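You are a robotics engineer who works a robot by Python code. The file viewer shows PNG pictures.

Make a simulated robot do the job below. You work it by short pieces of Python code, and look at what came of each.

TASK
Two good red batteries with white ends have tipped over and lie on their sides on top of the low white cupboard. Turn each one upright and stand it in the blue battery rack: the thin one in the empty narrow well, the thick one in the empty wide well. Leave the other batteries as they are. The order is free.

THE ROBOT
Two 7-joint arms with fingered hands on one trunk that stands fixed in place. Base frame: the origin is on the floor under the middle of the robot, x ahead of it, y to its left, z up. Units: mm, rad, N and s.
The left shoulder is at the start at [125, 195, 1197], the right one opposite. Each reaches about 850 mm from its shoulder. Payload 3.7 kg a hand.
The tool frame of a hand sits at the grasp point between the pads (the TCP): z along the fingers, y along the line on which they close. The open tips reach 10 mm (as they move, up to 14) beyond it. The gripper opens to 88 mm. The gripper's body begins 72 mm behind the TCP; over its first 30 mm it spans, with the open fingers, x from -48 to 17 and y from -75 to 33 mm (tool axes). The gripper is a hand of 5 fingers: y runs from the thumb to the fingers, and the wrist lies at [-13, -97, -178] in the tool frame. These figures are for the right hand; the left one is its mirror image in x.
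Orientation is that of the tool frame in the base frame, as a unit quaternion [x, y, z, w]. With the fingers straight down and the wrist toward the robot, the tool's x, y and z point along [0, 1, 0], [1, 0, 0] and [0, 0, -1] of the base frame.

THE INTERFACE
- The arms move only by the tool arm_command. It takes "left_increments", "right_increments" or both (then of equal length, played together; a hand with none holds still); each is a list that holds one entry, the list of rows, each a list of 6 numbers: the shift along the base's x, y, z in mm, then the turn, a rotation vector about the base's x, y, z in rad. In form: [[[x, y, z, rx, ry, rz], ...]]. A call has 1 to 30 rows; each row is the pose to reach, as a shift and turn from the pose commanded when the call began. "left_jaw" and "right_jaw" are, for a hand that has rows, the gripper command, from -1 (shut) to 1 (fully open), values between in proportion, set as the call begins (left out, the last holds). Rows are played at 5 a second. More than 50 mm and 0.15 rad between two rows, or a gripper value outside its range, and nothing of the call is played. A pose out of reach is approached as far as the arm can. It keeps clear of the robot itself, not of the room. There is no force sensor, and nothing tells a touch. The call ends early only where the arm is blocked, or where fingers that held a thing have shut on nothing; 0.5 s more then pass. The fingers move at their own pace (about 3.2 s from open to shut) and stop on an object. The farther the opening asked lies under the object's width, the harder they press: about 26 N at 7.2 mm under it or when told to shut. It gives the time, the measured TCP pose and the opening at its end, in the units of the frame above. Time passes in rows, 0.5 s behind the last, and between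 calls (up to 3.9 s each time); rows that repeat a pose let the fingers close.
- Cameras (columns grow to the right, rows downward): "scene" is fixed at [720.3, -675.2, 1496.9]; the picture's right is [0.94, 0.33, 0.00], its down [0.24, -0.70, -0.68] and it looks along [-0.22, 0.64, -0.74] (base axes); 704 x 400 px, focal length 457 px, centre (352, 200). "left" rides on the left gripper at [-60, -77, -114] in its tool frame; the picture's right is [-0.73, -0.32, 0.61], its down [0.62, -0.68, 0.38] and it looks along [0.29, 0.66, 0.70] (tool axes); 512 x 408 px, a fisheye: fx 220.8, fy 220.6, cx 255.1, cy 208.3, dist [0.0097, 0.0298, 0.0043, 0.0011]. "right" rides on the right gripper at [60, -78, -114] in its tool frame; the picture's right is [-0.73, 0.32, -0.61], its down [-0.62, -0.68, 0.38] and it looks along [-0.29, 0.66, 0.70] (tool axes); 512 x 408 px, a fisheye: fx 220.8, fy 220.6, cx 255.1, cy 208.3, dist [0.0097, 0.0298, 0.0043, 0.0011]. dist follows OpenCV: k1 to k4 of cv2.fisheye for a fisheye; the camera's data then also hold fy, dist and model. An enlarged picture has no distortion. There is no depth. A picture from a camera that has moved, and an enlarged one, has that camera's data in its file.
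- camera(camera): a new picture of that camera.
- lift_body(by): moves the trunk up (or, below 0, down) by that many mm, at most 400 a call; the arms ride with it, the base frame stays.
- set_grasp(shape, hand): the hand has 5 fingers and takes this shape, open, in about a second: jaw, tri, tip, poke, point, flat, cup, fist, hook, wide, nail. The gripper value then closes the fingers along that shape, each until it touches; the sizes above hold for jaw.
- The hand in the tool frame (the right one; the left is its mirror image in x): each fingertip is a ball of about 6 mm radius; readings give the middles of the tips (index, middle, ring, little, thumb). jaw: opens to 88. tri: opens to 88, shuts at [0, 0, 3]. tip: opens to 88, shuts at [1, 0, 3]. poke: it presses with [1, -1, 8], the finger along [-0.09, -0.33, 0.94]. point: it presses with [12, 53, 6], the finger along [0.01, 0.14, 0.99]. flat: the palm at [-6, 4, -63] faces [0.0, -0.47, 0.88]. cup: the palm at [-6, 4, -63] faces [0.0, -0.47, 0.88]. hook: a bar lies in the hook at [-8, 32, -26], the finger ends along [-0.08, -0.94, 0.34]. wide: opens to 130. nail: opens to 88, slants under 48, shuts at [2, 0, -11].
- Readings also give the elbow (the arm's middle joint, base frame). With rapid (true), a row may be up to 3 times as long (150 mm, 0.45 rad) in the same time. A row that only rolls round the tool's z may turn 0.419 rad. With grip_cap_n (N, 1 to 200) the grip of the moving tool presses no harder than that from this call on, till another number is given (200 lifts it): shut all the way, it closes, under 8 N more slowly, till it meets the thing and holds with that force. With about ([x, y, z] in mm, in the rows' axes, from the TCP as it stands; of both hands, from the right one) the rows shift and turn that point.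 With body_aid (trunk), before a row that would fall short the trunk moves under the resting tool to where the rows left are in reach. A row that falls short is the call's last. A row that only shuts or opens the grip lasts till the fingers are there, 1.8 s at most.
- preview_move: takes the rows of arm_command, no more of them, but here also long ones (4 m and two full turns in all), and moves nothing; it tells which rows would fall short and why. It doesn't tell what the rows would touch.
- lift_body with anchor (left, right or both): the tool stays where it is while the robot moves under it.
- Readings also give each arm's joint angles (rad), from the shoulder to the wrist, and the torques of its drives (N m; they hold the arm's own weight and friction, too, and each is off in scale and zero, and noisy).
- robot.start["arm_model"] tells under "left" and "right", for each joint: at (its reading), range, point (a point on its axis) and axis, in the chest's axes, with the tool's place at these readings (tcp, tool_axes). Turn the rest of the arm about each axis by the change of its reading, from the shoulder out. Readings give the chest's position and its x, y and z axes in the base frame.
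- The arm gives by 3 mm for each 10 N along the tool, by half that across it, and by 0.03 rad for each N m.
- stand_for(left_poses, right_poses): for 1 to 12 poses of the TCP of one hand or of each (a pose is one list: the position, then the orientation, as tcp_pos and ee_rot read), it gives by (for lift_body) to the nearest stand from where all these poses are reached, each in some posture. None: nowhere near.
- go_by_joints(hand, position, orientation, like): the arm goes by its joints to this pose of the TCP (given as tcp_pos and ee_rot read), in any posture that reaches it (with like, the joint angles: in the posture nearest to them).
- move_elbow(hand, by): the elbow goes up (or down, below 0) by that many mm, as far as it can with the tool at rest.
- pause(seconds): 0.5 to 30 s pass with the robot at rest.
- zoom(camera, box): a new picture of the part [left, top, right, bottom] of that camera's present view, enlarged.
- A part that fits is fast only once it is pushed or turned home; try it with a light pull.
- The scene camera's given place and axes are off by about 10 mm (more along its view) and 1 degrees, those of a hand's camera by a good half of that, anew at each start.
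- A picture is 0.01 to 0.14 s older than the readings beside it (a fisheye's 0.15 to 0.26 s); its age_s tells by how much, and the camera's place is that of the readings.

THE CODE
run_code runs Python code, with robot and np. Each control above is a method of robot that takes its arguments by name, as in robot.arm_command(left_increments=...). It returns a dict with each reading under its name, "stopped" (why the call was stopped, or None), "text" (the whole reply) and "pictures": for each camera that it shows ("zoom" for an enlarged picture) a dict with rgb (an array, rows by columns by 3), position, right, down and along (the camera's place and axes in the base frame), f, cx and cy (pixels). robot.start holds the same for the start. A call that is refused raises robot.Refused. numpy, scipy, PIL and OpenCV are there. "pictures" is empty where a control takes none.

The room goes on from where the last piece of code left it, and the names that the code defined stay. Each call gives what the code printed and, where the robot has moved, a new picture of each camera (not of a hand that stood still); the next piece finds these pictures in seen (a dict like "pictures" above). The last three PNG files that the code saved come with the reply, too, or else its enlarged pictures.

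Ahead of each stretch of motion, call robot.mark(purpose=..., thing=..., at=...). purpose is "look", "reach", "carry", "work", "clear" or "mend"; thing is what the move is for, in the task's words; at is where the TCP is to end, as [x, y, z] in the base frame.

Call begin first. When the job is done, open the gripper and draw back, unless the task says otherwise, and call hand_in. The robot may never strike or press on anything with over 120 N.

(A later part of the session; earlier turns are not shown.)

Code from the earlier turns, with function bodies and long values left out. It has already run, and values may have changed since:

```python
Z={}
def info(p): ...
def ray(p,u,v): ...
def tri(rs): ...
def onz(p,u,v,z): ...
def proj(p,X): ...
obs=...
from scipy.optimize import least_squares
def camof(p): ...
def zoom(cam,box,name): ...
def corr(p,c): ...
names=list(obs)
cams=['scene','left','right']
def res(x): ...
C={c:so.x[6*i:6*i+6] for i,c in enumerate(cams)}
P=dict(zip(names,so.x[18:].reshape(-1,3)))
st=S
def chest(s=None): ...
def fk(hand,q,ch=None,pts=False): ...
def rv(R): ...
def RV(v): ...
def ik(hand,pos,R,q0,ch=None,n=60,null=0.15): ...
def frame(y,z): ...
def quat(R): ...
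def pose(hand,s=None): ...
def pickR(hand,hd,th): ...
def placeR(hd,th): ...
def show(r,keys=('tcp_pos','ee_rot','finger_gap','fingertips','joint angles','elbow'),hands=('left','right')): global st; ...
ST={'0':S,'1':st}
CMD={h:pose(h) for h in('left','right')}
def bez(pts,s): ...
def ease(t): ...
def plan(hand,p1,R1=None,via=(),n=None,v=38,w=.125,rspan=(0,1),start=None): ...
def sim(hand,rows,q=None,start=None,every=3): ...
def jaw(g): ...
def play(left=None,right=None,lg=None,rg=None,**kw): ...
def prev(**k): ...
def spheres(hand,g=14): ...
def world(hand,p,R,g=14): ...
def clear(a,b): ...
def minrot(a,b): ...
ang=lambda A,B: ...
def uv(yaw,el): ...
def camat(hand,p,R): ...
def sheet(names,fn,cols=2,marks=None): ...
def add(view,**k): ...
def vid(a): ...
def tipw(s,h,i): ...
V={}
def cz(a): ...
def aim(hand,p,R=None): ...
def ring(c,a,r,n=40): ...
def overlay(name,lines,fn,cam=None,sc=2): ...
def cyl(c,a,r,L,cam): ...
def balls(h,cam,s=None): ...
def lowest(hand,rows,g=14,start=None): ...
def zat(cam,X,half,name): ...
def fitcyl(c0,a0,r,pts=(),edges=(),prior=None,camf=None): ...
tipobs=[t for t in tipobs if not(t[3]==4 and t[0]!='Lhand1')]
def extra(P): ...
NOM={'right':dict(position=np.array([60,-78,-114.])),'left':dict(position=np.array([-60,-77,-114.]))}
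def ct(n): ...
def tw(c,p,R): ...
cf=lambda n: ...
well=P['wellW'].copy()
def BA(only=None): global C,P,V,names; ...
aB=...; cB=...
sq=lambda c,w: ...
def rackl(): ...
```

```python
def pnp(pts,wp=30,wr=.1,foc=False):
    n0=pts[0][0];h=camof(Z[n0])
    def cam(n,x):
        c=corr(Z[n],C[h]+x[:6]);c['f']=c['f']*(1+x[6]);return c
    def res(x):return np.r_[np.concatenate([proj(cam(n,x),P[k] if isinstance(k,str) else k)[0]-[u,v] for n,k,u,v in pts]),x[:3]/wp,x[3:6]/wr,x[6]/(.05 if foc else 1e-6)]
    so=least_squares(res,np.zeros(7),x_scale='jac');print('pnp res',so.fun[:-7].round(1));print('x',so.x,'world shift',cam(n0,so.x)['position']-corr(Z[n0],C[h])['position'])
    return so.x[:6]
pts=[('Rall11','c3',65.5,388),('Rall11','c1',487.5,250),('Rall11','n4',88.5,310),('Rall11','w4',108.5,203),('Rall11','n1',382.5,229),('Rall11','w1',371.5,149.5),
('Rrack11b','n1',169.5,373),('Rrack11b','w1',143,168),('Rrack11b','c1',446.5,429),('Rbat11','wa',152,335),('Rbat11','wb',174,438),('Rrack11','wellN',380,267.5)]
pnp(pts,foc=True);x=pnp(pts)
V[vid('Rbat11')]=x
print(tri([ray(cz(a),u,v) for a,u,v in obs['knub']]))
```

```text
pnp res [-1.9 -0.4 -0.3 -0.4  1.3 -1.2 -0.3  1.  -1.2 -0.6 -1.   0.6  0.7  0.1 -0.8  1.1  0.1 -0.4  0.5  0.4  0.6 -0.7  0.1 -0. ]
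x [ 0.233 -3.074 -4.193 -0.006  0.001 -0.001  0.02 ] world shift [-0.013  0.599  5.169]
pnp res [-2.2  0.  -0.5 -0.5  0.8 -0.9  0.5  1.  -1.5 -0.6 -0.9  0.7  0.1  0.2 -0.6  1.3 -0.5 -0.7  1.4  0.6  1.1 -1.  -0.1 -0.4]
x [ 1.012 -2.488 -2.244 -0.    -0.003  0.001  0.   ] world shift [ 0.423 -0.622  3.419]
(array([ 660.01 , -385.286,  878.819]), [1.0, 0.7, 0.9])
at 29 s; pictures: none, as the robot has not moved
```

```python
add('Rall11',c3=(65.5,388),c1=(487.5,250),n4=(88.5,310),w4=(108.5,203),n1=(382.5,229),w1=(371.5,149.5))
add('Rrack11b',n1=(169.5,373),w1=(143,168),c1=(446.5,429))
add('Sbat11b',w1=(398,71),knub=(369,165));add('Sall11',n4=(322.5,35.5),w4=(386,46),w1=(328.5,219),c3=(298,28),c4=(424.5,65))
add('Rrack8',n4=(101.5,213),n1=(348,217.5))
def lens(p,u,v,k):
    x,y=(u-p['cx'])/p['f'],(v-p['cy'])/p['f'];r=np.hypot(x,y)
    if p.get('model')=='fisheye':s=1+k[0]+k[1]*r*r
    else:t=np.arctan(r);s=np.tan(t*(1+k[0]+k[1]*t*t))/r
    return p['cx']+p['f']*x*s,p['cy']+p['f']*y*s
def BA2(only=None,sk=(.01,.01),sp=.7,sr=.0018,commit=False):
    global C,P,V,K
    names=[k for k in obs if len(obs[k])>1 or k in P]
    vs=sorted({vid(o[0]) for k in names for o in obs[k] if camof(Z[o[0]])!='scene'})
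    views={o[0] for k in names for o in obs[k]};vv={a:(camof(Z[a]),vid(a)) for a in views}
    nv=len(vs)
    def unpack(x):return {c:x[6*i:6*i+6] for i,c in enumerate(cams)},dict(zip(vs,x[18:18+6*nv].reshape(-1,6))),dict(zip(names,x[18+6*nv:-6].reshape(-1,3))),dict(zip(cams,x[-6:].reshape(3,2)))
    def res(x,verbose=False):
        C,V,P,K=unpack(x);r=[]
        for c in cams:
            s=1 if c=='scene' else .55
            r+=list(C[c][:3]/(np.array([7,7,12])*s))+list(C[c][3:]/(.012*s))+list(K[c]/sk)
        for v in vs:r+=list(V[v][:3]/sp)+list(V[v][3:]/sr)
        cc={a:corr(Z[a],C[vv[a][0]]+V.get(vv[a][1],0)) for a in views}
        for k in names:
            for a,u,v in obs[k]:
                sg=1.0 if k not in('thick+','thin-','tc1') else 3
                if a=='thin':sg*=3
                if a=='Lbat11':sg*=2
                e=proj(cc[a],P[k])[0]-lens(Z[a],u,v,K[vv[a][0]]);r+=list(e/sg)
                if verbose and np.linalg.norm(e)>2.5*sg:print('big',k,a,e)
        for a,s,h,i,u,v in tipobs:
            u,v=lens(Z[a],u,v,K[camof(Z[a])])
            if camof(Z[a])==h:
                o,d=ray(corr(dict(Z[a],**NOM[h]),C[h]),u,v);e=np.cross(np.array(ST[s][h+'_fingertips'][i])-o,d);r+=list(e/.6)
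            else:
                o,d=ray(corr(Z[a],C[camof(Z[a])]),u,v);e=np.cross(tipw(ST[s],h,i)-o,d);r+=list(e/1.)
        zs=[P[k][2] for k in['c1','c2','c3','c4','wellN','wellW','wa','wb']];r+=list((zs-np.mean(zs))/.15)
        zs=[P['thin+'][2]-5.25,P['thin-'][2]-5.25,P['thick+'][2]-7.,P['thick-'][2]-7.,P['tc1'][2],P['tc2'][2],P['b3'][2],P['b4'][2]];r+=list((zs-np.mean(zs))/.3)
        r+=[(P['n1'][2]-P['n4'][2])/.2,(P['w1'][2]-P['w4'][2])/.2]+extra(P)
        return np.array(r)
    x0=np.r_[np.concatenate([C[c] for c in cams]),np.concatenate([V.get(v,np.zeros(6)) for v in vs]),np.concatenate([P[k] if k in P else tri([ray(cz(a),u,w) for a,u,w in obs[k]])[0] for k in names]),np.zeros(6)]
    so=least_squares(res,x0,x_scale='jac',max_nfev=5);print('cost',so.cost,len(so.fun),len(x0))
    res(so.x,True);C_,V_,P_,K_=unpack(so.x)
    for c in cams:print(c,C_[c],K_[c])
    for v in vs:
        a=[a for a in views if vv[a][1]==v][0];R=np.stack([Z[a]['right'],Z[a]['down'],Z[a]['along']],1);print('  ',a,(R@V_[v][:3]).round(1),(R@V_[v][3:]*1000).round(1))
    print({k:P_[k].round(1).tolist() for k in only or names})
    if commit:C,V,P,K=C_,V_,P_,K_
L=['thin+','wellN','wellW','wa','wb','w1','w4','knub','b3']
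BA2(L,sk=(1e-5,1e-5));BA2(L,sk=(.02,.02));BA2(L,sk=(1e-5,1e-5),sp=3,sr=.006)
```

```text
cost 114.17707332638754 440 192
big knub Lbat11 [ 5.569 -6.69 ]
big knub Sbat11b [ 1.434 -2.18 ]
scene [ 6.818  1.08  12.035  0.005  0.013  0.001] [ 0. -0.]
left [ 3.479 -0.905 -8.865  0.001 -0.012  0.004] [-0. -0.]
right [ 0.613 -5.006 -1.354  0.005  0.006  0.005] [-0.  0.]
   Lbat11 [ 0.4 -0.3 -0.4] [1.7 0.7 0.7]
   Lrack10 [ 0.3 -0.4 -0.9] [0.2 1.5 0.4]
   Lbat [ 0.8 -0.3 -0.2] [ 0.3 -1.7  1.4]
   Lthin1 [-0.1  0.4 -0.2] [0.9 0.4 0.2]
   Lthick2 [-0.3  0.8  1.8] [-0.4 -2.2 -0.6]
   Lfing3 [0.4 0.4 0.3] [ 0.  -0.4  0.5]
   Rrack [-0.5  0.3  0.7] [ 0.7 -0.2  0.6]
   Rrack1 [-1.1  0.1 -0.2] [-0.4  1.3  0.5]
   Rbat6 [-0.  -0.2 -2.1] [-2.9 -1.3  1.3]
   Rrack11b [-0.2 -0.6  2.4] [ 1.2 -0.8 -0.7]
   Rrack8 [ 1.   0.6 -0.2] [ 0.9 -2.   0.1]
   Rrack7 [-0.2 -0.6 -0.7] [-0.   1.9 -1.6]
{'thin+': [649.5, -11.0, 805.3], 'wellN': [623.9, -383.3, 819.7], 'wellW': [656.0, -383.4, 819.7], 'wa': [664.2, -375.1, 819.6], 'wb': [647.8, -375.2, 819.6], 'w1': [656.2, -351.3, 853.6], 'w4': [656.3, -255.0, 853.6], 'knub': [659.4, -385.0, 877.5], 'b3': [606.6, -237.6, 800.0]}
cost 104.4943977911163 440 192
big knub Lbat11 [ 4.996 -6.333]
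scene [ 8.632 -0.119 20.144  0.003  0.01   0.   ] [ 0.013 -0.017]
left [ 2.638 -0.305 -9.706  0.005 -0.007  0.004] [-0.005 -0.002]
right [ 0.43  -5.171 -1.782  0.004  0.007  0.005] [-0.006  0.004]
   Lbat11 [ 0.5 -0.2 -0.3] [1.5 0.5 0.7]
   Lrack10 [ 0.4 -0.5 -0.9] [-0.   1.5  0.4]
   Lbat [0.3 0.1 0.5] [-0.2 -1.2  0.6]
   Lthin1 [-0.2  0.3 -0.3] [0.7 0.6 0.5]
   Lthick2 [-0.1  0.4  1.4] [-1.  -2.5 -1. ]
   Lfing3 [0.2 0.2 0.2] [-0.  -0.2  0.2]
   Rrack [-0.5  0.6  0.7] [ 1.5 -0.4  1.1]
   Rrack1 [-0.6  0.2 -0.2] [-0.7  0.7  0.7]
   Rbat6 [ 0.  -0.1 -2. ] [-2.4 -1.1  1.3]
   Rrack11b [-0.  -0.4  1.8] [ 0.6 -0.6 -1.1]
   Rrack8 [ 0.9  0.4 -0.2] [ 0.7 -1.7  0.2]
   Rrack7 [-0.2 -0.6 -0.3] [ 0.3  2.3 -1.5]
{'thin+': [649.7, -11.7, 805.2], 'wellN': [624.2, -383.3, 819.5], 'wellW': [656.3, -383.3, 819.4], 'wa': [664.4, -375.1, 819.4], 'wb': [648.1, -375.2, 819.4], 'w1': [656.4, -351.3, 853.3], 'w4': [656.4, -255.3, 853.3], 'knub': [659.5, -384.7, 877.2], 'b3': [606.7, -238.0, 799.9]}
cost 72.54561301455507 440 192
big knub Lbat11 [ 3.719 -4.816]
scene [ 6.299  1.351 11.294  0.005  0.014 -0.   ] [ 0. -0.]
left [ 2.93  -0.601 -7.     0.002 -0.008  0.004] [-0. -0.]
right [ 0.46  -4.944 -1.855  0.004  0.007  0.006] [-0. -0.]
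   Lbat11 [ 2.  -3.9  0.2] [7.5 2.2 0.7]
   Lrack10 [ 0.6  1.1 -2.2] [-2.1  0.5 -2.3]
   Lbat [ 0.6 -1.4  1.2] [ 3.9 -2.   2. ]
   Lthin1 [-0.4  1.   0. ] [-0.8 -0.8  1.6]
   Lthick2 [-1.6  2.5  2.5] [-0.  -6.6 -0.5]
   Lfing3 [1.  1.1 0.4] [ 0.2 -0.4  0.8]
   Rrack [-0.7  1.4  1.5] [-0.6  0.2 -1. ]
   Rrack1 [-1.5  0.4 -0.3] [-0.9  0.6 -0.1]
   Rbat6 [-0.2  0.4 -2.7] [-5.  -4.5  0.7]
   Rrack11b [-0.1 -1.1  2.3] [ 2.7 -4.3 -1.1]
   Rrack8 [2.4 1.4 0.7] [ 0.1 -2.4 -0.8]
   Rrack7 [ 0.9 -0.8 -1.2] [ 1.   2.6 -1.9]
{'thin+': [650.1, -10.7, 805.3], 'wellN': [624.3, -383.4, 819.5], 'wellW': [656.5, -383.5, 819.5], 'wa': [664.7, -375.2, 819.5], 'wb': [648.3, -375.2, 819.5], 'w1': [656.7, -351.4, 853.4], 'w4': [656.8, -254.9, 853.5], 'knub': [659.8, -385.2, 877.2], 'b3': [607.0, -237.4, 799.9]}
at 29 s; pictures: none, as the robot has not moved
```

```python
BA2(L,sk=(1e-5,1e-5),sp=2,sr=.004,commit=True)
def rim(n,uvs,s,r,camf=None):
    RR=[ray((camf or cz)(n),u,v) for u,v in uvs]
    return lambda c,a:[np.linalg.norm(o+d*((c+s*a-o)@a)/(d@a)-c-s*a)-r for o,d in RR]
rm=rim('Rbat11',[(171,364),(181,382),(201,393.5),(220,394.5)],.4,6.85)
cB,aB=fitcyl(well+[0,0,8],[0,0,1],7.0,prior=lambda c,a:np.r_[2*(c+50.5*a-P['knub']),rm(c,a)],edges=[('Rbat11',191,262),('Rbat11',300,266),('Rbat11',168.5,346),('Lbat11',147,347),('Lbat11',229,230),('Lbat11',171,431),('Lbat11',232,345),('Lbat11',285,264)])
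print(cB,aB,'well',P['wellW'])
for n in('Rbat11','Lbat11'):overlay(n,cyl(cB,aB,7,49.3,cz(n))+rackl(),n+'.png')
```

```text
cost 79.71366342907872 440 192
big knub Lbat11 [ 4.357 -5.562]
scene [ 6.444  1.302 11.672  0.005  0.013  0.   ] [ 0. -0.]
left [ 3.197 -0.677 -7.703  0.002 -0.01   0.004] [-0. -0.]
right [ 0.408 -4.993 -1.828  0.004  0.007  0.006] [-0. -0.]
   Lbat11 [ 1.4 -2.3 -0.2] [4.2 1.6 0.5]
   Lrack10 [ 0.6  0.4 -1.6] [-1.3  1.4 -1.1]
   Lbat [ 0.8 -0.8  0.5] [ 1.9 -1.6  1.4]
   Lthin1 [-0.2  0.7 -0.1] [-0.1 -0.3  1.1]
   Lthick2 [-1.1  1.8  2.5] [ 0.5 -4.6 -0.7]
   Lfing3 [0.8 0.8 0.5] [ 0.1 -0.4  0.6]
   Rrack [-0.7  1.1  1.3] [-0.2  0.1 -0.3]
   Rrack1 [-1.6  0.3 -0.3] [-0.6  0.8  0.3]
   Rbat6 [-0.2  0.2 -2.6] [-4.2 -3.3  1.2]
   Rrack11b [-0.1 -1.   2.4] [ 2.3 -2.7 -0.7]
   Rrack8 [2.  1.1 0.3] [ 0.4 -2.1 -0.3]
   Rrack7 [ 0.6 -0.9 -1.2] [ 1.1  2.7 -1.6]
{'thin+': [649.9, -10.9, 805.4], 'wellN': [624.1, -383.4, 819.7], 'wellW': [656.2, -383.5, 819.7], 'wa': [664.4, -375.2, 819.6], 'wb': [648.0, -375.2, 819.6], 'w1': [656.4, -351.4, 853.6], 'w4': [656.5, -254.9, 853.6], 'knub': [659.6, -385.1, 877.5], 'b3': [606.7, -237.4, 800.1]}
res [ 0.08  0.1   0.26  0.13 -0.26 -0.29 -0.18 -0.81 -0.17 -0.11  0.1   0.18  0.1  -0.21 -0.46]
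[ 656.699 -382.941  827.138] [ 0.055 -0.044  0.998] well [ 656.235 -383.473  819.682]
at 29 s; pictures: Rbat11.png, Lbat11.png
```

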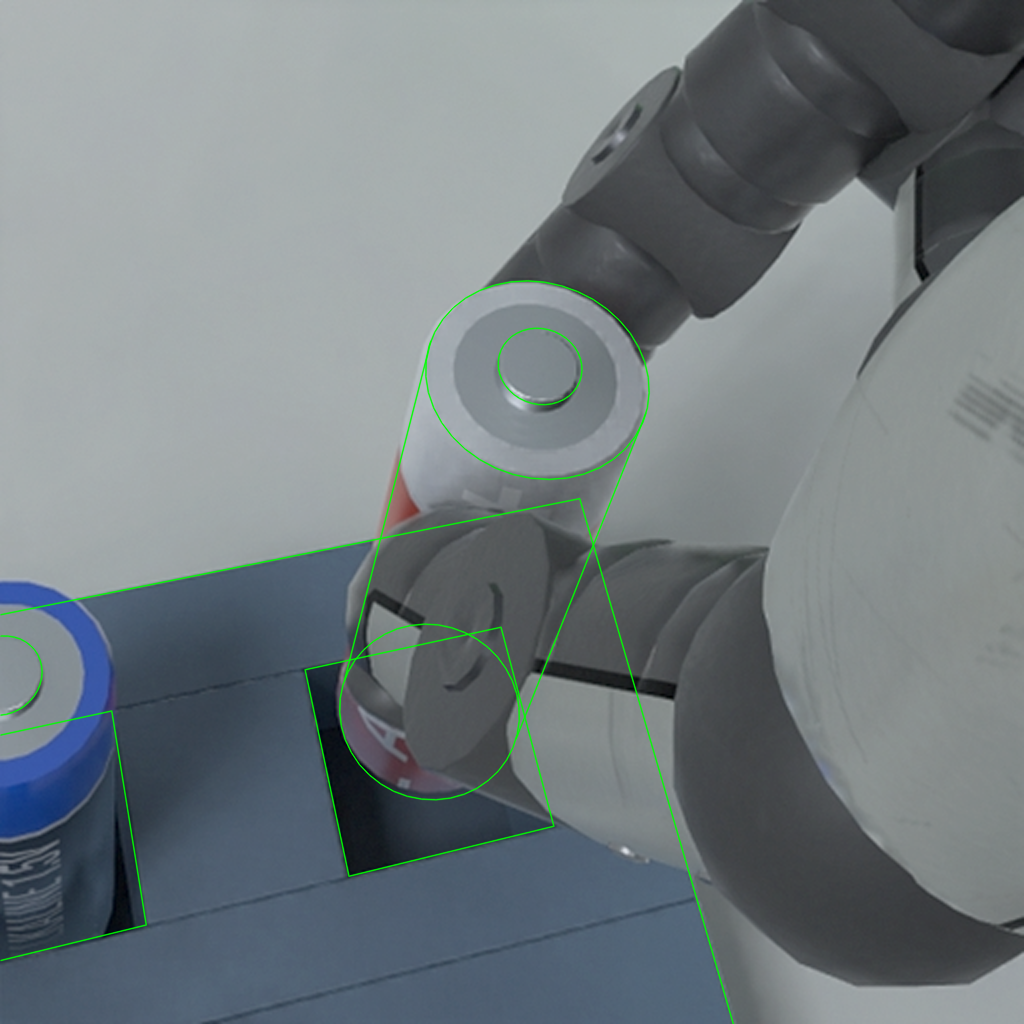

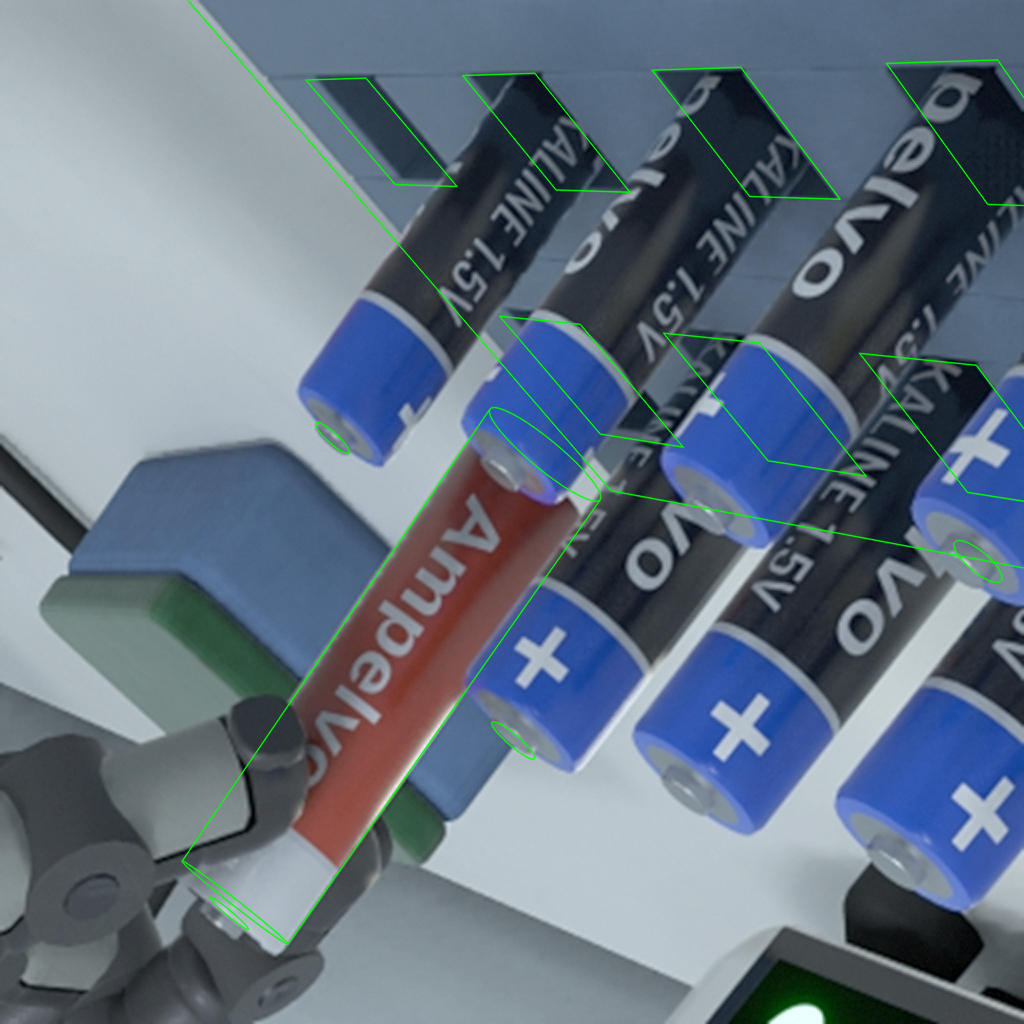

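```python
def about_move(hand,cB,aB,target,n=3,frac=1):
    pm,Rm=pose(hand);p0,R0=CMD[hand];dR=RV(frac*rv(minrot(aB,[0,0,1])))
    newp=np.array(target)+dR@(pm-cB)
    return plan(hand,p0+newp-pm,dR@R0,n=n)
cB=np.array([656.4,-382.8,827.9]);aB=np.array([.05,-.035,1]);aB/=np.linalg.norm(aB)
rows=about_move('right',cB,aB,[656.35,-383.5,821.5]);print(rows)
r=play(right=rows);ST['12']=st
zoom('right',[205,215,295,305],'Rbat12');zoom('right',[65,225,290,385],'Rall12')
zat('left',well+[0,0,20],28,'Lbat12');zat('scene',well+[0,0,30],30,'Sbat12')
sheet(['Rbat12','Rall12'],'a.png');sheet(['Lbat12'],'b.png',1);sheet(['Sbat12'],'c.png',1)
```

```text
[[-0.531  0.162 -1.804 -0.01  -0.014 -0.   ]
 [-1.33   0.405 -4.521 -0.025 -0.036 -0.   ]
 [-1.86   0.567 -6.325 -0.035 -0.05  -0.   ]]
t 30.2 stopped None chest [200.2, 1.4, 1094.1] [0.8237, 0.0, -0.5671]
right {'tcp_pos': [656.3, -387.5, 858.8], 'ee_rot': [0.857, 0.448, 0.228, -0.11], 'finger_gap': 10.5, 'fingertips': [[1.1, 10.0, 3.1], [-6.5, -2.4, -49.2], [-20.5, -4.9, -55.2], [-31.2, -4.6, -58.4], [0.1, -11.4, 2.2]], 'joint angles': [1.276, 1.585, -0.927, 2.077, 0.829, -0.71, 1.637], 'elbow': [242.9, -528.9, 1078.2]}
right err [ 1.219 -2.153  0.433] [ 0.     0.004 -0.001] torques [8.69, 10.84, 7.67, 1.04, -0.31, 0.31, 0.06]
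at 30 s; pictures: scene, right, a.png, b.png, c.png
```

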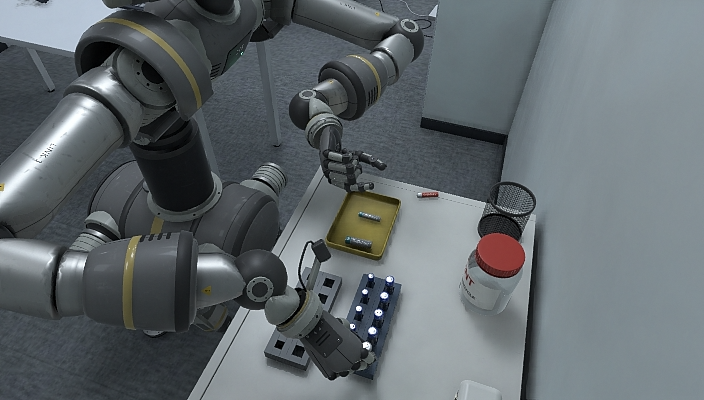

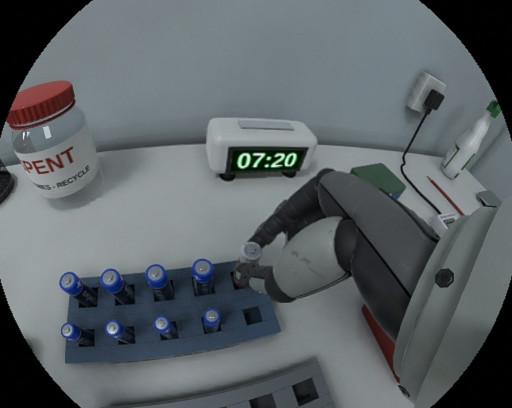

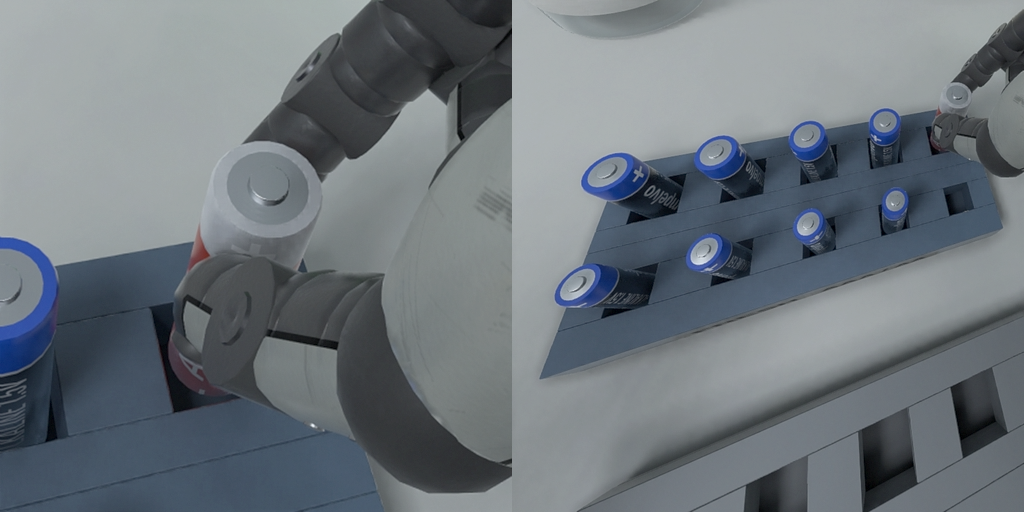

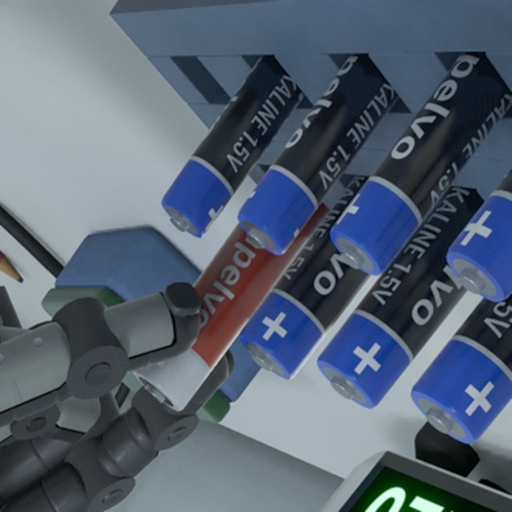

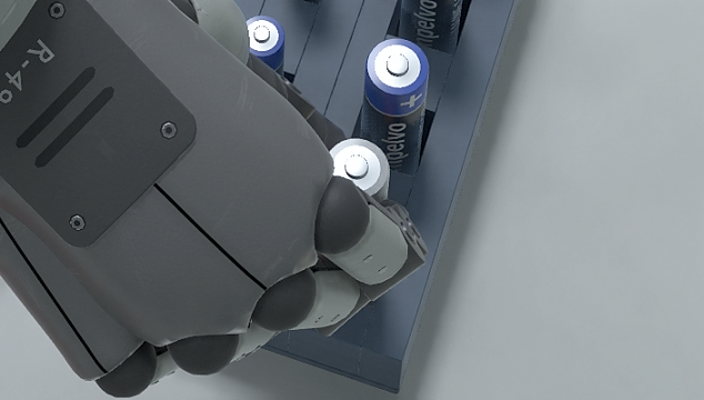

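```python
V[vid('Rbat12')]=pnp([('Rall12','c3',27,378),('Rall12','c1',490,228),('Rall12','n4',63,285),('Rall12','w4',92,171),('Rall12','n1',384,197),('Rall12','w1',374,121),('Rbat12','wa',150,307),('Rbat12','wb',174,412)],wp=3,wr=.005)
def xfer(n0,n1,c,a):
    A,B=cz(n0),cz(n1);M=lambda p:np.stack([p['right'],p['down'],p['along']],1);T=M(B)@M(A).T
    return B['position']+T@(c-A['position']),T@a
c12,a12=xfer('Rbat11','Rbat12',cB,aB);print(c12,a12,c12+50.5*a12,'well',P['wellW'])
print(tri([ray(cz('Rbat12'),268,183),ray(cz('Sbat12'),357,165),ray(cz('Lbat12'),155,396)]),proj(cz('Sbat12'),[P['w1'],P['n1']]))
overlay('Rbat12',cyl(c12,a12,7,49.3,cz('Rbat12'))+rackl()[:11],'a.png')
```

```text
pnp res [-0.4  0.8  0.7 -0.4  0.3 -1.   1.1 -0.1 -0.5  3.1 -1.  -0.3  0.1  0.1 -0.1 -0.8]
x [-0.2    0.54   1.183 -0.     0.002 -0.001  0.   ] world shift [ 0.357 -0.133 -1.259]
[ 655.824 -383.758  817.326] [0.005 0.011 1.   ] [ 656.061 -383.207  867.82 ] well [ 656.235 -383.473  819.682]
(array([ 656.549, -383.273,  867.032]), [0.3, 0.3, 0.3]) [[397.871  64.708]
 [261.911  34.623]]
at 30 s; pictures: a.png
```

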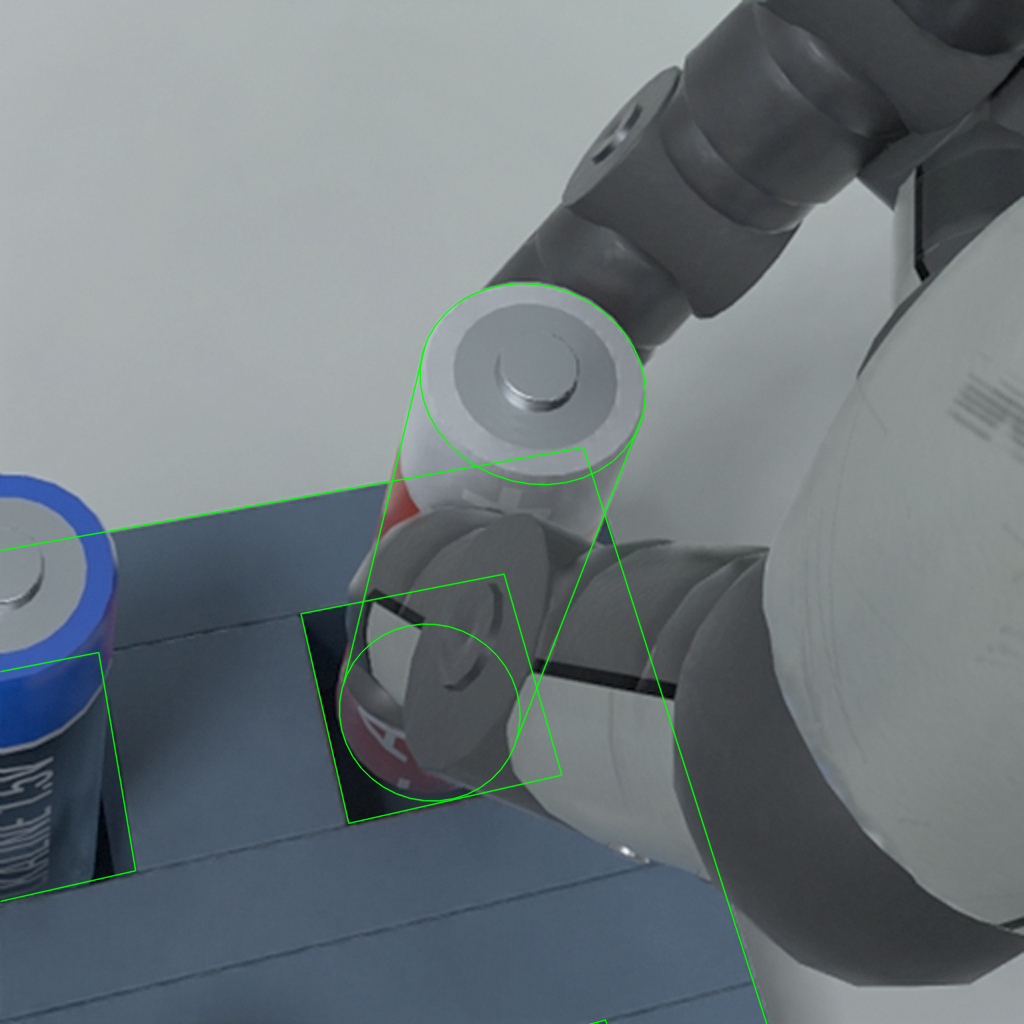

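```python
p0,R0=CMD['right']
r=play(right=plan('right',p0+[0,0,-13],n=4));ST['13']=st
zoom('right',[205,215,295,305],'Rbat13');zoom('right',[65,225,290,385],'Rall13')
zat('left',well+[0,0,20],28,'Lbat13');zat('scene',well+[0,0,30],30,'Sbat13')
sheet(['Rbat13','Rall13'],'a.png');sheet(['Lbat13'],'b.png',1);sheet(['Sbat13'],'c.png',1)
for n in('Sbat13','Lbat13'):print(proj(cz(n),[P['w1'],P['w1']+[-.1,-32,0]]))
```

```text
t 31.5 stopped None chest [200.2, 1.4, 1094.1] [0.8237, 0.0, -0.567]
right {'tcp_pos': [654.7, -385.2, 844.1], 'ee_rot': [0.858, 0.449, 0.228, -0.107], 'finger_gap': 10.5, 'fingertips': [[1.1, 10.0, 3.1], [-6.5, -2.4, -49.2], [-20.5, -4.9, -55.2], [-31.2, -4.6, -58.4], [0.1, -11.4, 2.2]], 'joint angles': [1.253, 1.574, -0.944, 2.068, 0.778, -0.688, 1.672], 'elbow': [245.5, -529.6, 1075.7]}
right err [-0.381  0.147 -1.267] [-0.006  0.001 -0.001] torques [8.26, 10.27, 7.91, 0.87, -0.17, 0.37, -0.02]
[[397.871  64.708]
 [354.457 193.752]]
[[261.478 364.346]
 [192.831 341.471]]
at 31 s; pictures: scene, right, a.png, b.png, c.png
```

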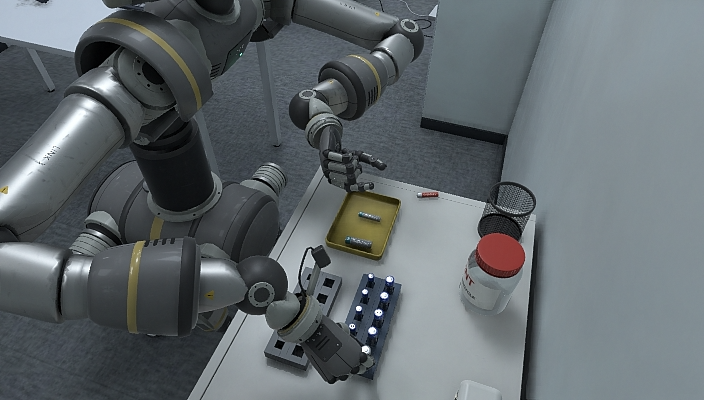

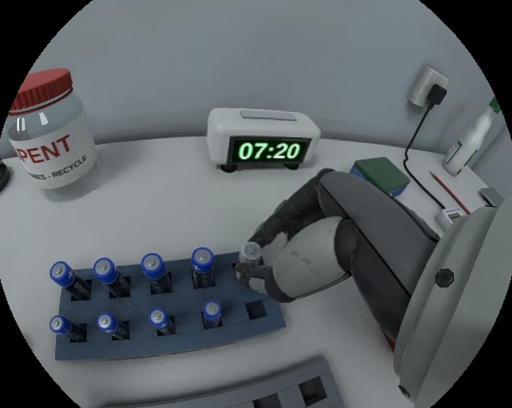

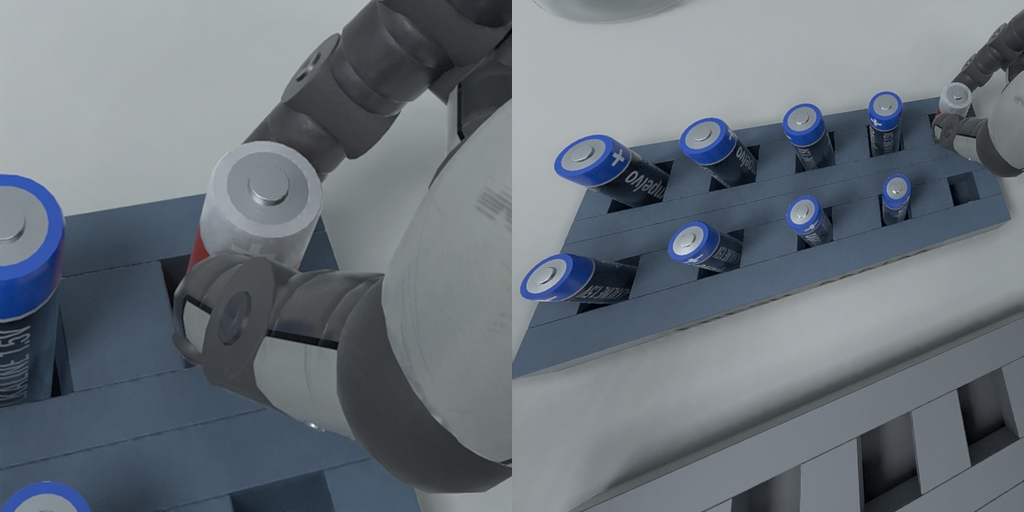

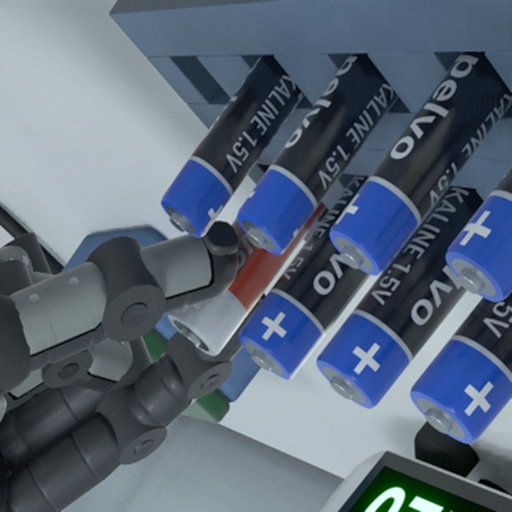

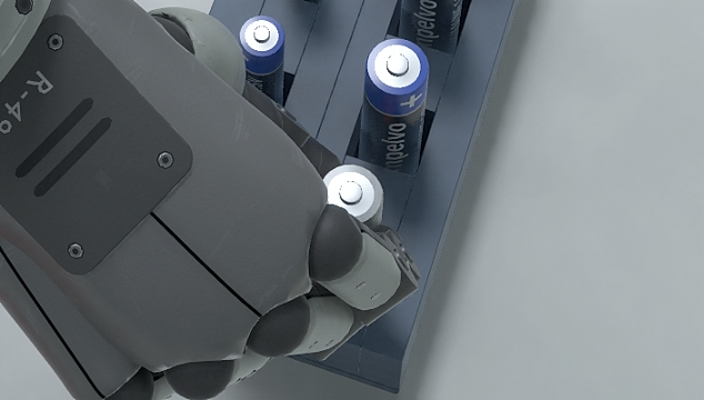

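```python
robot.mark(purpose='clear',thing='thick red battery',at=[650,-388,890])
r=play(right=[[0,0,0,0,0,0]],rg=24)
zat('scene',well+[0,0,30],30,'Sbat14');zoom('right',[205,215,295,305],'Rbat14')
un=P['thin-']-P['thin+'];un[2]=0;un/=np.linalg.norm(un);hdn=np.degrees(np.arctan2(un[1],un[0]));print(hdn)
RT=pickR('right',hdn,40);pinT=P['thin+']+11*un;preT=pinT+[0,0,32]-12*un;print(pinT,preT)
p0,R0=CMD['right']
rowsR=plan('right',preT,RT,via=[p0+[-8,-12,130],[640,-250,1000],preT+[-10,-10,110]],rspan=(.1,.95),n=28)
d=np.diff(np.vstack([np.zeros(6),rowsR]),axis=0);print(np.linalg.norm(d[:,:3],axis=1).max(),np.linalg.norm(d[:,3:],axis=1).max(),np.linalg.norm(rowsR[-1,3:]))
qT=sim('right',rowsR);lowest('right',rowsR,18)
rl=plan('left',[600,175,965],None,n=14);rowsL=np.vstack([rl]+[rl[-1:]]*(len(rowsR)-14));sim('left',rl)
pl0,Rl0=CMD['left']
print([int(clear(world('left',pl0+a[:3],RV(a[3:])@Rl0,22),world('right',p0+b[:3],RV(b[3:])@R0,18)).min()) for a,b in zip(rowsL,rowsR)])
for hd in(40,55):
    rr=plan('right',[624,-383,865],placeR(hd,40),via=[pinT+[0,0,150],[624,-383,1000]],n=28,start=(pinT,RT));sim('right',rr,q=qT,start=(pinT,RT),every=6);print(np.linalg.norm(rr[-1,3:]))
```

```text
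t 33.2 stopped None chest [200.2, 1.4, 1094.1] [0.8237, 0.0, -0.5671]
right {'tcp_pos': [654.7, -385.2, 844.0], 'ee_rot': [0.858, 0.449, 0.228, -0.107], 'finger_gap': 23.5, 'fingertips': [[0.8, 18.5, 4.4], [-7.1, -3.0, -42.4], [-20.5, -5.9, -47.0], [-31.3, -6.4, -54.7], [-0.2, -19.5, 2.4]], 'joint angles': [1.253, 1.574, -0.944, 2.066, 0.778, -0.688, 1.67], 'elbow': [245.5, -529.6, 1075.7]}
right err [-0.381  0.147 -1.367] [-0.006  0.001 -0.001] torques [8.19, 10.62, 7.76, 0.93, -0.18, 0.32, 0.04]
22.103695525038205
[660.079  -6.768 805.44 ] [648.961 -11.283 837.44 ]
27.26309717306445 0.14797901598741126 2.661368727819085
0 [ 654.604 -385.852  852.99 ] [ 1.261  1.587 -0.935  2.072  0.807 -0.689  1.656] 0.0 0.44 [ 242. -527. 1079.]
3 [ 652.382 -382.614  885.485] [ 1.301  1.617 -0.887  2.108  0.907 -0.748  1.601] 0.0 0.41 [ 236. -527. 1089.]
6 [ 649.366 -362.639  921.833] [ 1.325  1.663 -0.848  2.163  0.952 -0.658  1.36 ] 0.0 0.35 [ 226. -527. 1102.]
9 [ 646.198 -317.75   949.8  ] [ 1.333  1.651 -0.795  2.23   0.998 -0.563  1.017] 0.0 0.28 [ 229. -527. 1101.]
12 [ 643.62  -249.385  961.312] [ 1.349  1.521 -0.744  2.29   1.064 -0.567  0.593] 0.0 0.22 [ 258. -525. 1071.]
15 [ 642.297 -169.445  953.735] [ 1.426  1.287 -0.787  2.309  1.121 -0.661  0.137] 0.0 0.2 [ 314. -507. 1021.]
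18 [642.588 -95.705 929.704] [ 1.521  1.06  -0.921  2.26   1.172 -0.741 -0.293] 0.0 0.25 [ 373. -472.  986.]
21 [644.346 -43.496 895.993] [ 1.589  0.898 -1.058  2.165  1.249 -0.788 -0.699] 0.0 0.35 [ 415. -438.  969.]
24 [646.85  -17.838 861.9  ] [ 1.62   0.804 -1.153  2.069  1.33  -0.828 -1.045] 0.0 0.44 [ 436. -414.  961.]
27 [648.961 -11.283 837.44 ] [ 1.585  0.777 -1.177  2.031  1.302 -0.805 -1.095] 0.0 0.48 [ 437. -407.  950.]
[(5, 640, -374, 843), (5, 639, -374, 853), (5, 639, -373, 864), (5, 638, -371, 876), (5, 636, -367, 888), (5, 635, -362, 899), (5, 633, -355, 910), (5, 632, -345, 919), (5, 630, -332, 928), (5, 629, -316, 934), (5, 629, -298, 940), (5, 629, -278, 943), (5, 629, -255, 944), (5, 630, -231, 943), (5, 631, -206, 941), (5, 633, -181, 937), (5, 635, -157, 931), (5, 637, -133, 923), (5, 639, -111, 915), (5, 642, -92, 905), (5, 645, -75, 895), (5, 647, -60, 884), (5, 650, -49, 873), (5, 652, -40, 862), (5, 654, -34, 853), (0, 642, 2, 843), (0, 642, 4, 835), (0, 643, 5, 828)]
0 [ 595.172 -153.278  984.31 ] [ 1.885  0.289 -1.688  2.256 -0.375 -1.175 -0.173] 0.0 0.26 [530. 263. 986.]
3 [596.144 -87.187 980.423] [ 1.85   0.521 -1.68   2.396 -0.422 -1.081 -0.171] 0.0 0.12 [503. 336. 983.]
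6 [597.5   5.  975. ] [ 1.8    0.887 -1.661  2.513 -0.525 -0.848 -0.094] 4.9 0.0 [433. 436. 995.]
9 [598.856  97.187 969.577] [ 1.683  1.264 -1.556  2.513 -0.776 -0.526  0.176] 17.8 0.0 [ 331.  505. 1022.]
12 [599.828 163.278 965.69 ] [ 1.541  1.49  -1.422  2.478 -1.302 -0.373  0.742] 0.0 0.04 [ 265.  526. 1053.]
13 [600. 175. 965.] [ 1.527  1.524 -1.412  2.462 -1.431 -0.368  0.881] 0.0 0.05 [ 256.  527. 1059.]
[126, 144, 168, 194, 220, 247, 273, 298, 320, 339, 354, 363, 367, 348, 317, 286, 257, 229, 204, 183, 166, 154, 147, 141, 137, 137, 138, 139]
0 [660.055  -7.017 812.087] [ 1.541  0.749 -1.188  1.963  1.286 -0.748 -1.117] 0.0 0.55 [ 435. -400.  936.]
6 [656.697 -42.027 878.711] [ 1.428  0.891 -0.977  2.128  1.169 -0.637 -0.566] 0.0 0.38 [ 396. -437.  940.]
12 [ 644.589 -168.291  937.457] [ 0.975  1.253 -0.475  2.306  0.901 -0.419  0.372] 0.0 0.21 [ 284. -505.  983.]
18 [ 630.504 -315.175  936.643] [ 0.032  1.162  0.535  2.295  0.827 -0.508  1.007] 0.0 0.22 [ 174. -505.  969.]
24 [ 624.353 -379.314  886.791] [ 0.14   0.928  0.508  2.249  0.713 -0.836  1.388] 0.0 0.26 [ 156. -469.  903.]
27 [ 624. -383.  865.] [ 0.196  0.865  0.453  2.241  0.644 -0.938  1.514] 0.0 0.27 [ 160. -455.  883.]
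2.921179085466661
0 [660.055  -7.017 812.087] [ 1.544  0.747 -1.189  1.961  1.29  -0.753 -1.12 ] 0.0 0.55 [ 436. -399.  937.]
6 [656.697 -42.027 878.711] [ 1.478  0.884 -1.002  2.101  1.264 -0.682 -0.629] 0.0 0.41 [ 404. -435.  947.]
12 [ 644.589 -168.291  937.457] [ 1.248  1.31  -0.723  2.233  1.334 -0.411  0.015] 0.0 0.28 [ 298. -510. 1012.]
18 [ 630.504 -315.175  936.643] [ 1.303  1.752 -0.997  2.171  1.37  -0.038  0.706] 0.0 0.34 [ 206. -526. 1120.]
24 [ 624.353 -379.314  886.791] [ 1.942  1.768 -1.694  2.11   0.831 -0.202  1.629] 0.0 0.4 [ 181. -526. 1087.]
27 [ 624. -383.  865.] [ 2.029  1.751 -1.821  2.107  0.66  -0.264  1.917] 0.0 0.41 [ 185. -526. 1080.]
2.7384367652321444
at 33 s; pictures: scene, right, 151_zoom.png, 152_zoom.png
```

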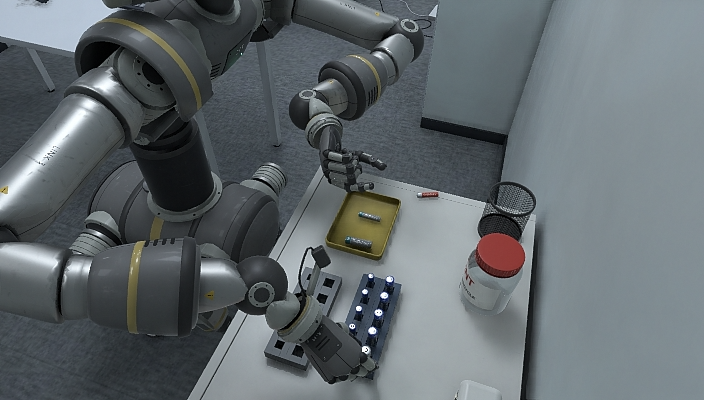

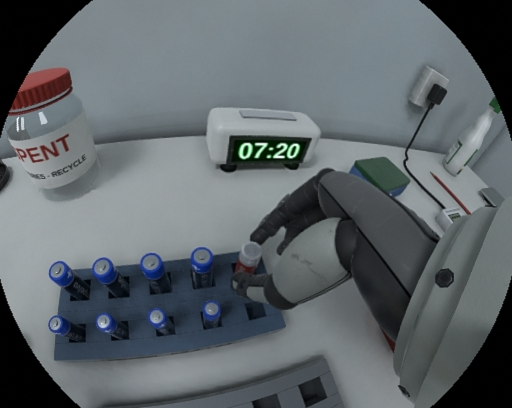

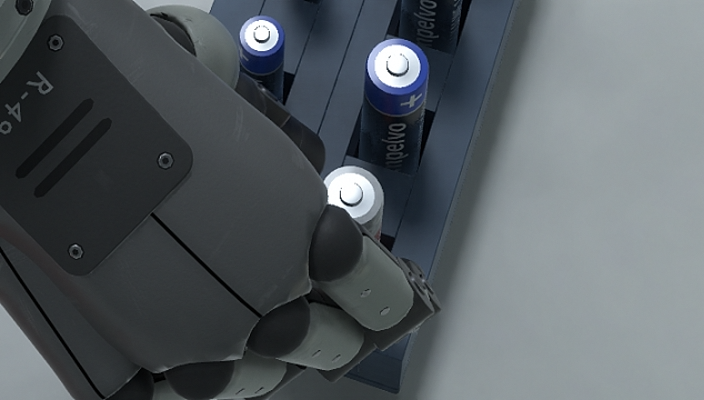

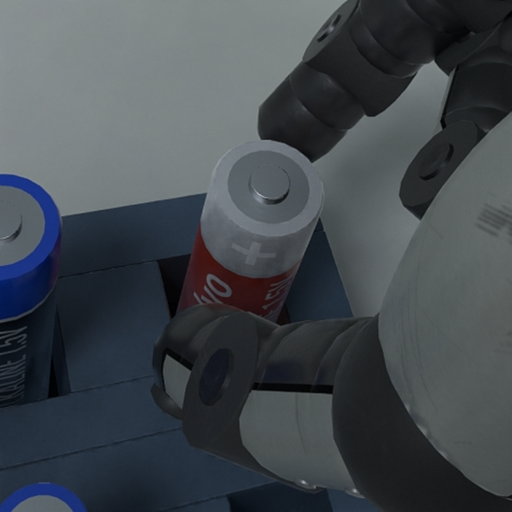

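```python
rowsR=plan('right',preT,RT,via=[p0+[-8,-12,130],[660,-250,1000],preT+[-5,-10,110]],rspan=(.09,.98),n=28)
rl=plan('left',[635,185,965],None,via=[[690,0,985]],n=15);rowsL=np.vstack([rl]+[rl[-1:]]*(len(rowsR)-15));sim('left',rl,every=5)
cl=[int(clear(world('left',pl0+a[:3],RV(a[3:])@Rl0,22),world('right',p0+b[:3],RV(b[3:])@R0,18)).min()) for a,b in zip(rowsL,rowsR)];print(cl)
t=robot.preview_move(left_increments=[rowsL.tolist()],right_increments=[rowsR.tolist()])['text'];print(t)
assert t.startswith('every row') and min(cl)>80
robot.mark(purpose='reach',thing='thin red battery',at=preT.tolist())
r=play(left=rowsL,right=rowsR);ST['15']=st
mT=(P['thin+']+P['thin-'])/2
zat('right',mT,45,'Rthin15');zat('left',mT+[-5,0,15],34,'Lthin15');zat('scene',mT+[0,0,10],30,'Sthin15')
```

```text
0 [ 600.857 -154.547  984.98 ] [ 1.89   0.29  -1.683  2.24  -0.369 -1.157 -0.168] 0.0 0.27 [530. 263. 988.]
5 [644.67  -40.576 982.28 ] [ 1.862  0.708 -1.625  2.336 -0.423 -0.835 -0.1  ] 0.0 0.18 [475. 390. 998.]
10 [651.359 109.141 972.434] [ 1.646  1.221 -1.414  2.371 -0.76  -0.382  0.239] 0.0 0.14 [ 342.  499. 1015.]
14 [635. 185. 965.] [ 1.343  1.462 -1.153  2.347 -1.552 -0.29   1.045] 0.0 0.17 [ 269.  524. 1044.]
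[124, 140, 161, 185, 210, 237, 263, 289, 311, 331, 347, 359, 353, 341, 322, 292, 262, 234, 209, 187, 169, 157, 149, 144, 140, 139, 140, 141]
every row is in reach
left fingertips at the last pose, as now bent (base frame): [[634.0, 163.0, 963.0], [595.0, 192.0, 967.0], [586.0, 195.0, 980.0], [580.0, 196.0, 989.0], [641.0, 205.0, 967.0]]
right fingertips at the last pose, as now bent (base frame): [[645.0, 6.0, 834.0], [630.0, -22.0, 874.0], [637.0, -22.0, 888.0], [641.0, -22.0, 899.0], [657.0, -28.0, 836.0]]
t 39.2 stopped None chest [199.8, -0.2, 1095.1] [0.8241, 0.0, -0.5664]
left {'tcp_pos': [633.8, 183.8, 965.0], 'ee_rot': [0.655, -0.088, 0.75, 0.021], 'finger_gap': 30.3, 'fingertips': [[0.1, 20.7, 3.3], [8.1, -2.6, -39.5], [20.9, -6.0, -47.0], [31.1, -7.3, -52.0], [0.0, -22.2, 3.2]], 'joint angles': [1.553, 1.47, -1.374, 2.351, -1.531, -0.312, 1.035], 'elbow': [269.9, 523.2, 1050.1]}
right {'tcp_pos': [648.7, -10.9, 837.5], 'ee_rot': [-0.18, 0.923, 0.067, 0.335], 'finger_gap': 23.5, 'fingertips': [[0.8, 18.5, 4.4], [-6.9, -3.4, -38.5], [-21.6, -5.6, -45.9], [-31.5, -7.4, -51.9], [-0.2, -19.5, 2.4]], 'joint angles': [1.662, 0.794, -1.272, 2.033, 1.318, -0.744, -1.068], 'elbow': [443.3, -411.3, 967.3]}
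left err [-1.2 -1.2  0. ] [-0.     0.006  0.   ] torques [6.86, 5.72, 5.78, 2.27, 0.07, -0.79, 0.27]
right err [-0.261  0.383  0.06 ] [0.002 0.002 0.001] torques [15.39, 2.05, 7.65, 2.57, 0.06, 0.54, 0.06]
at 39 s; pictures: scene, right, left, 157_zoom.png, 159_zoom.png, 161_zoom.png
```

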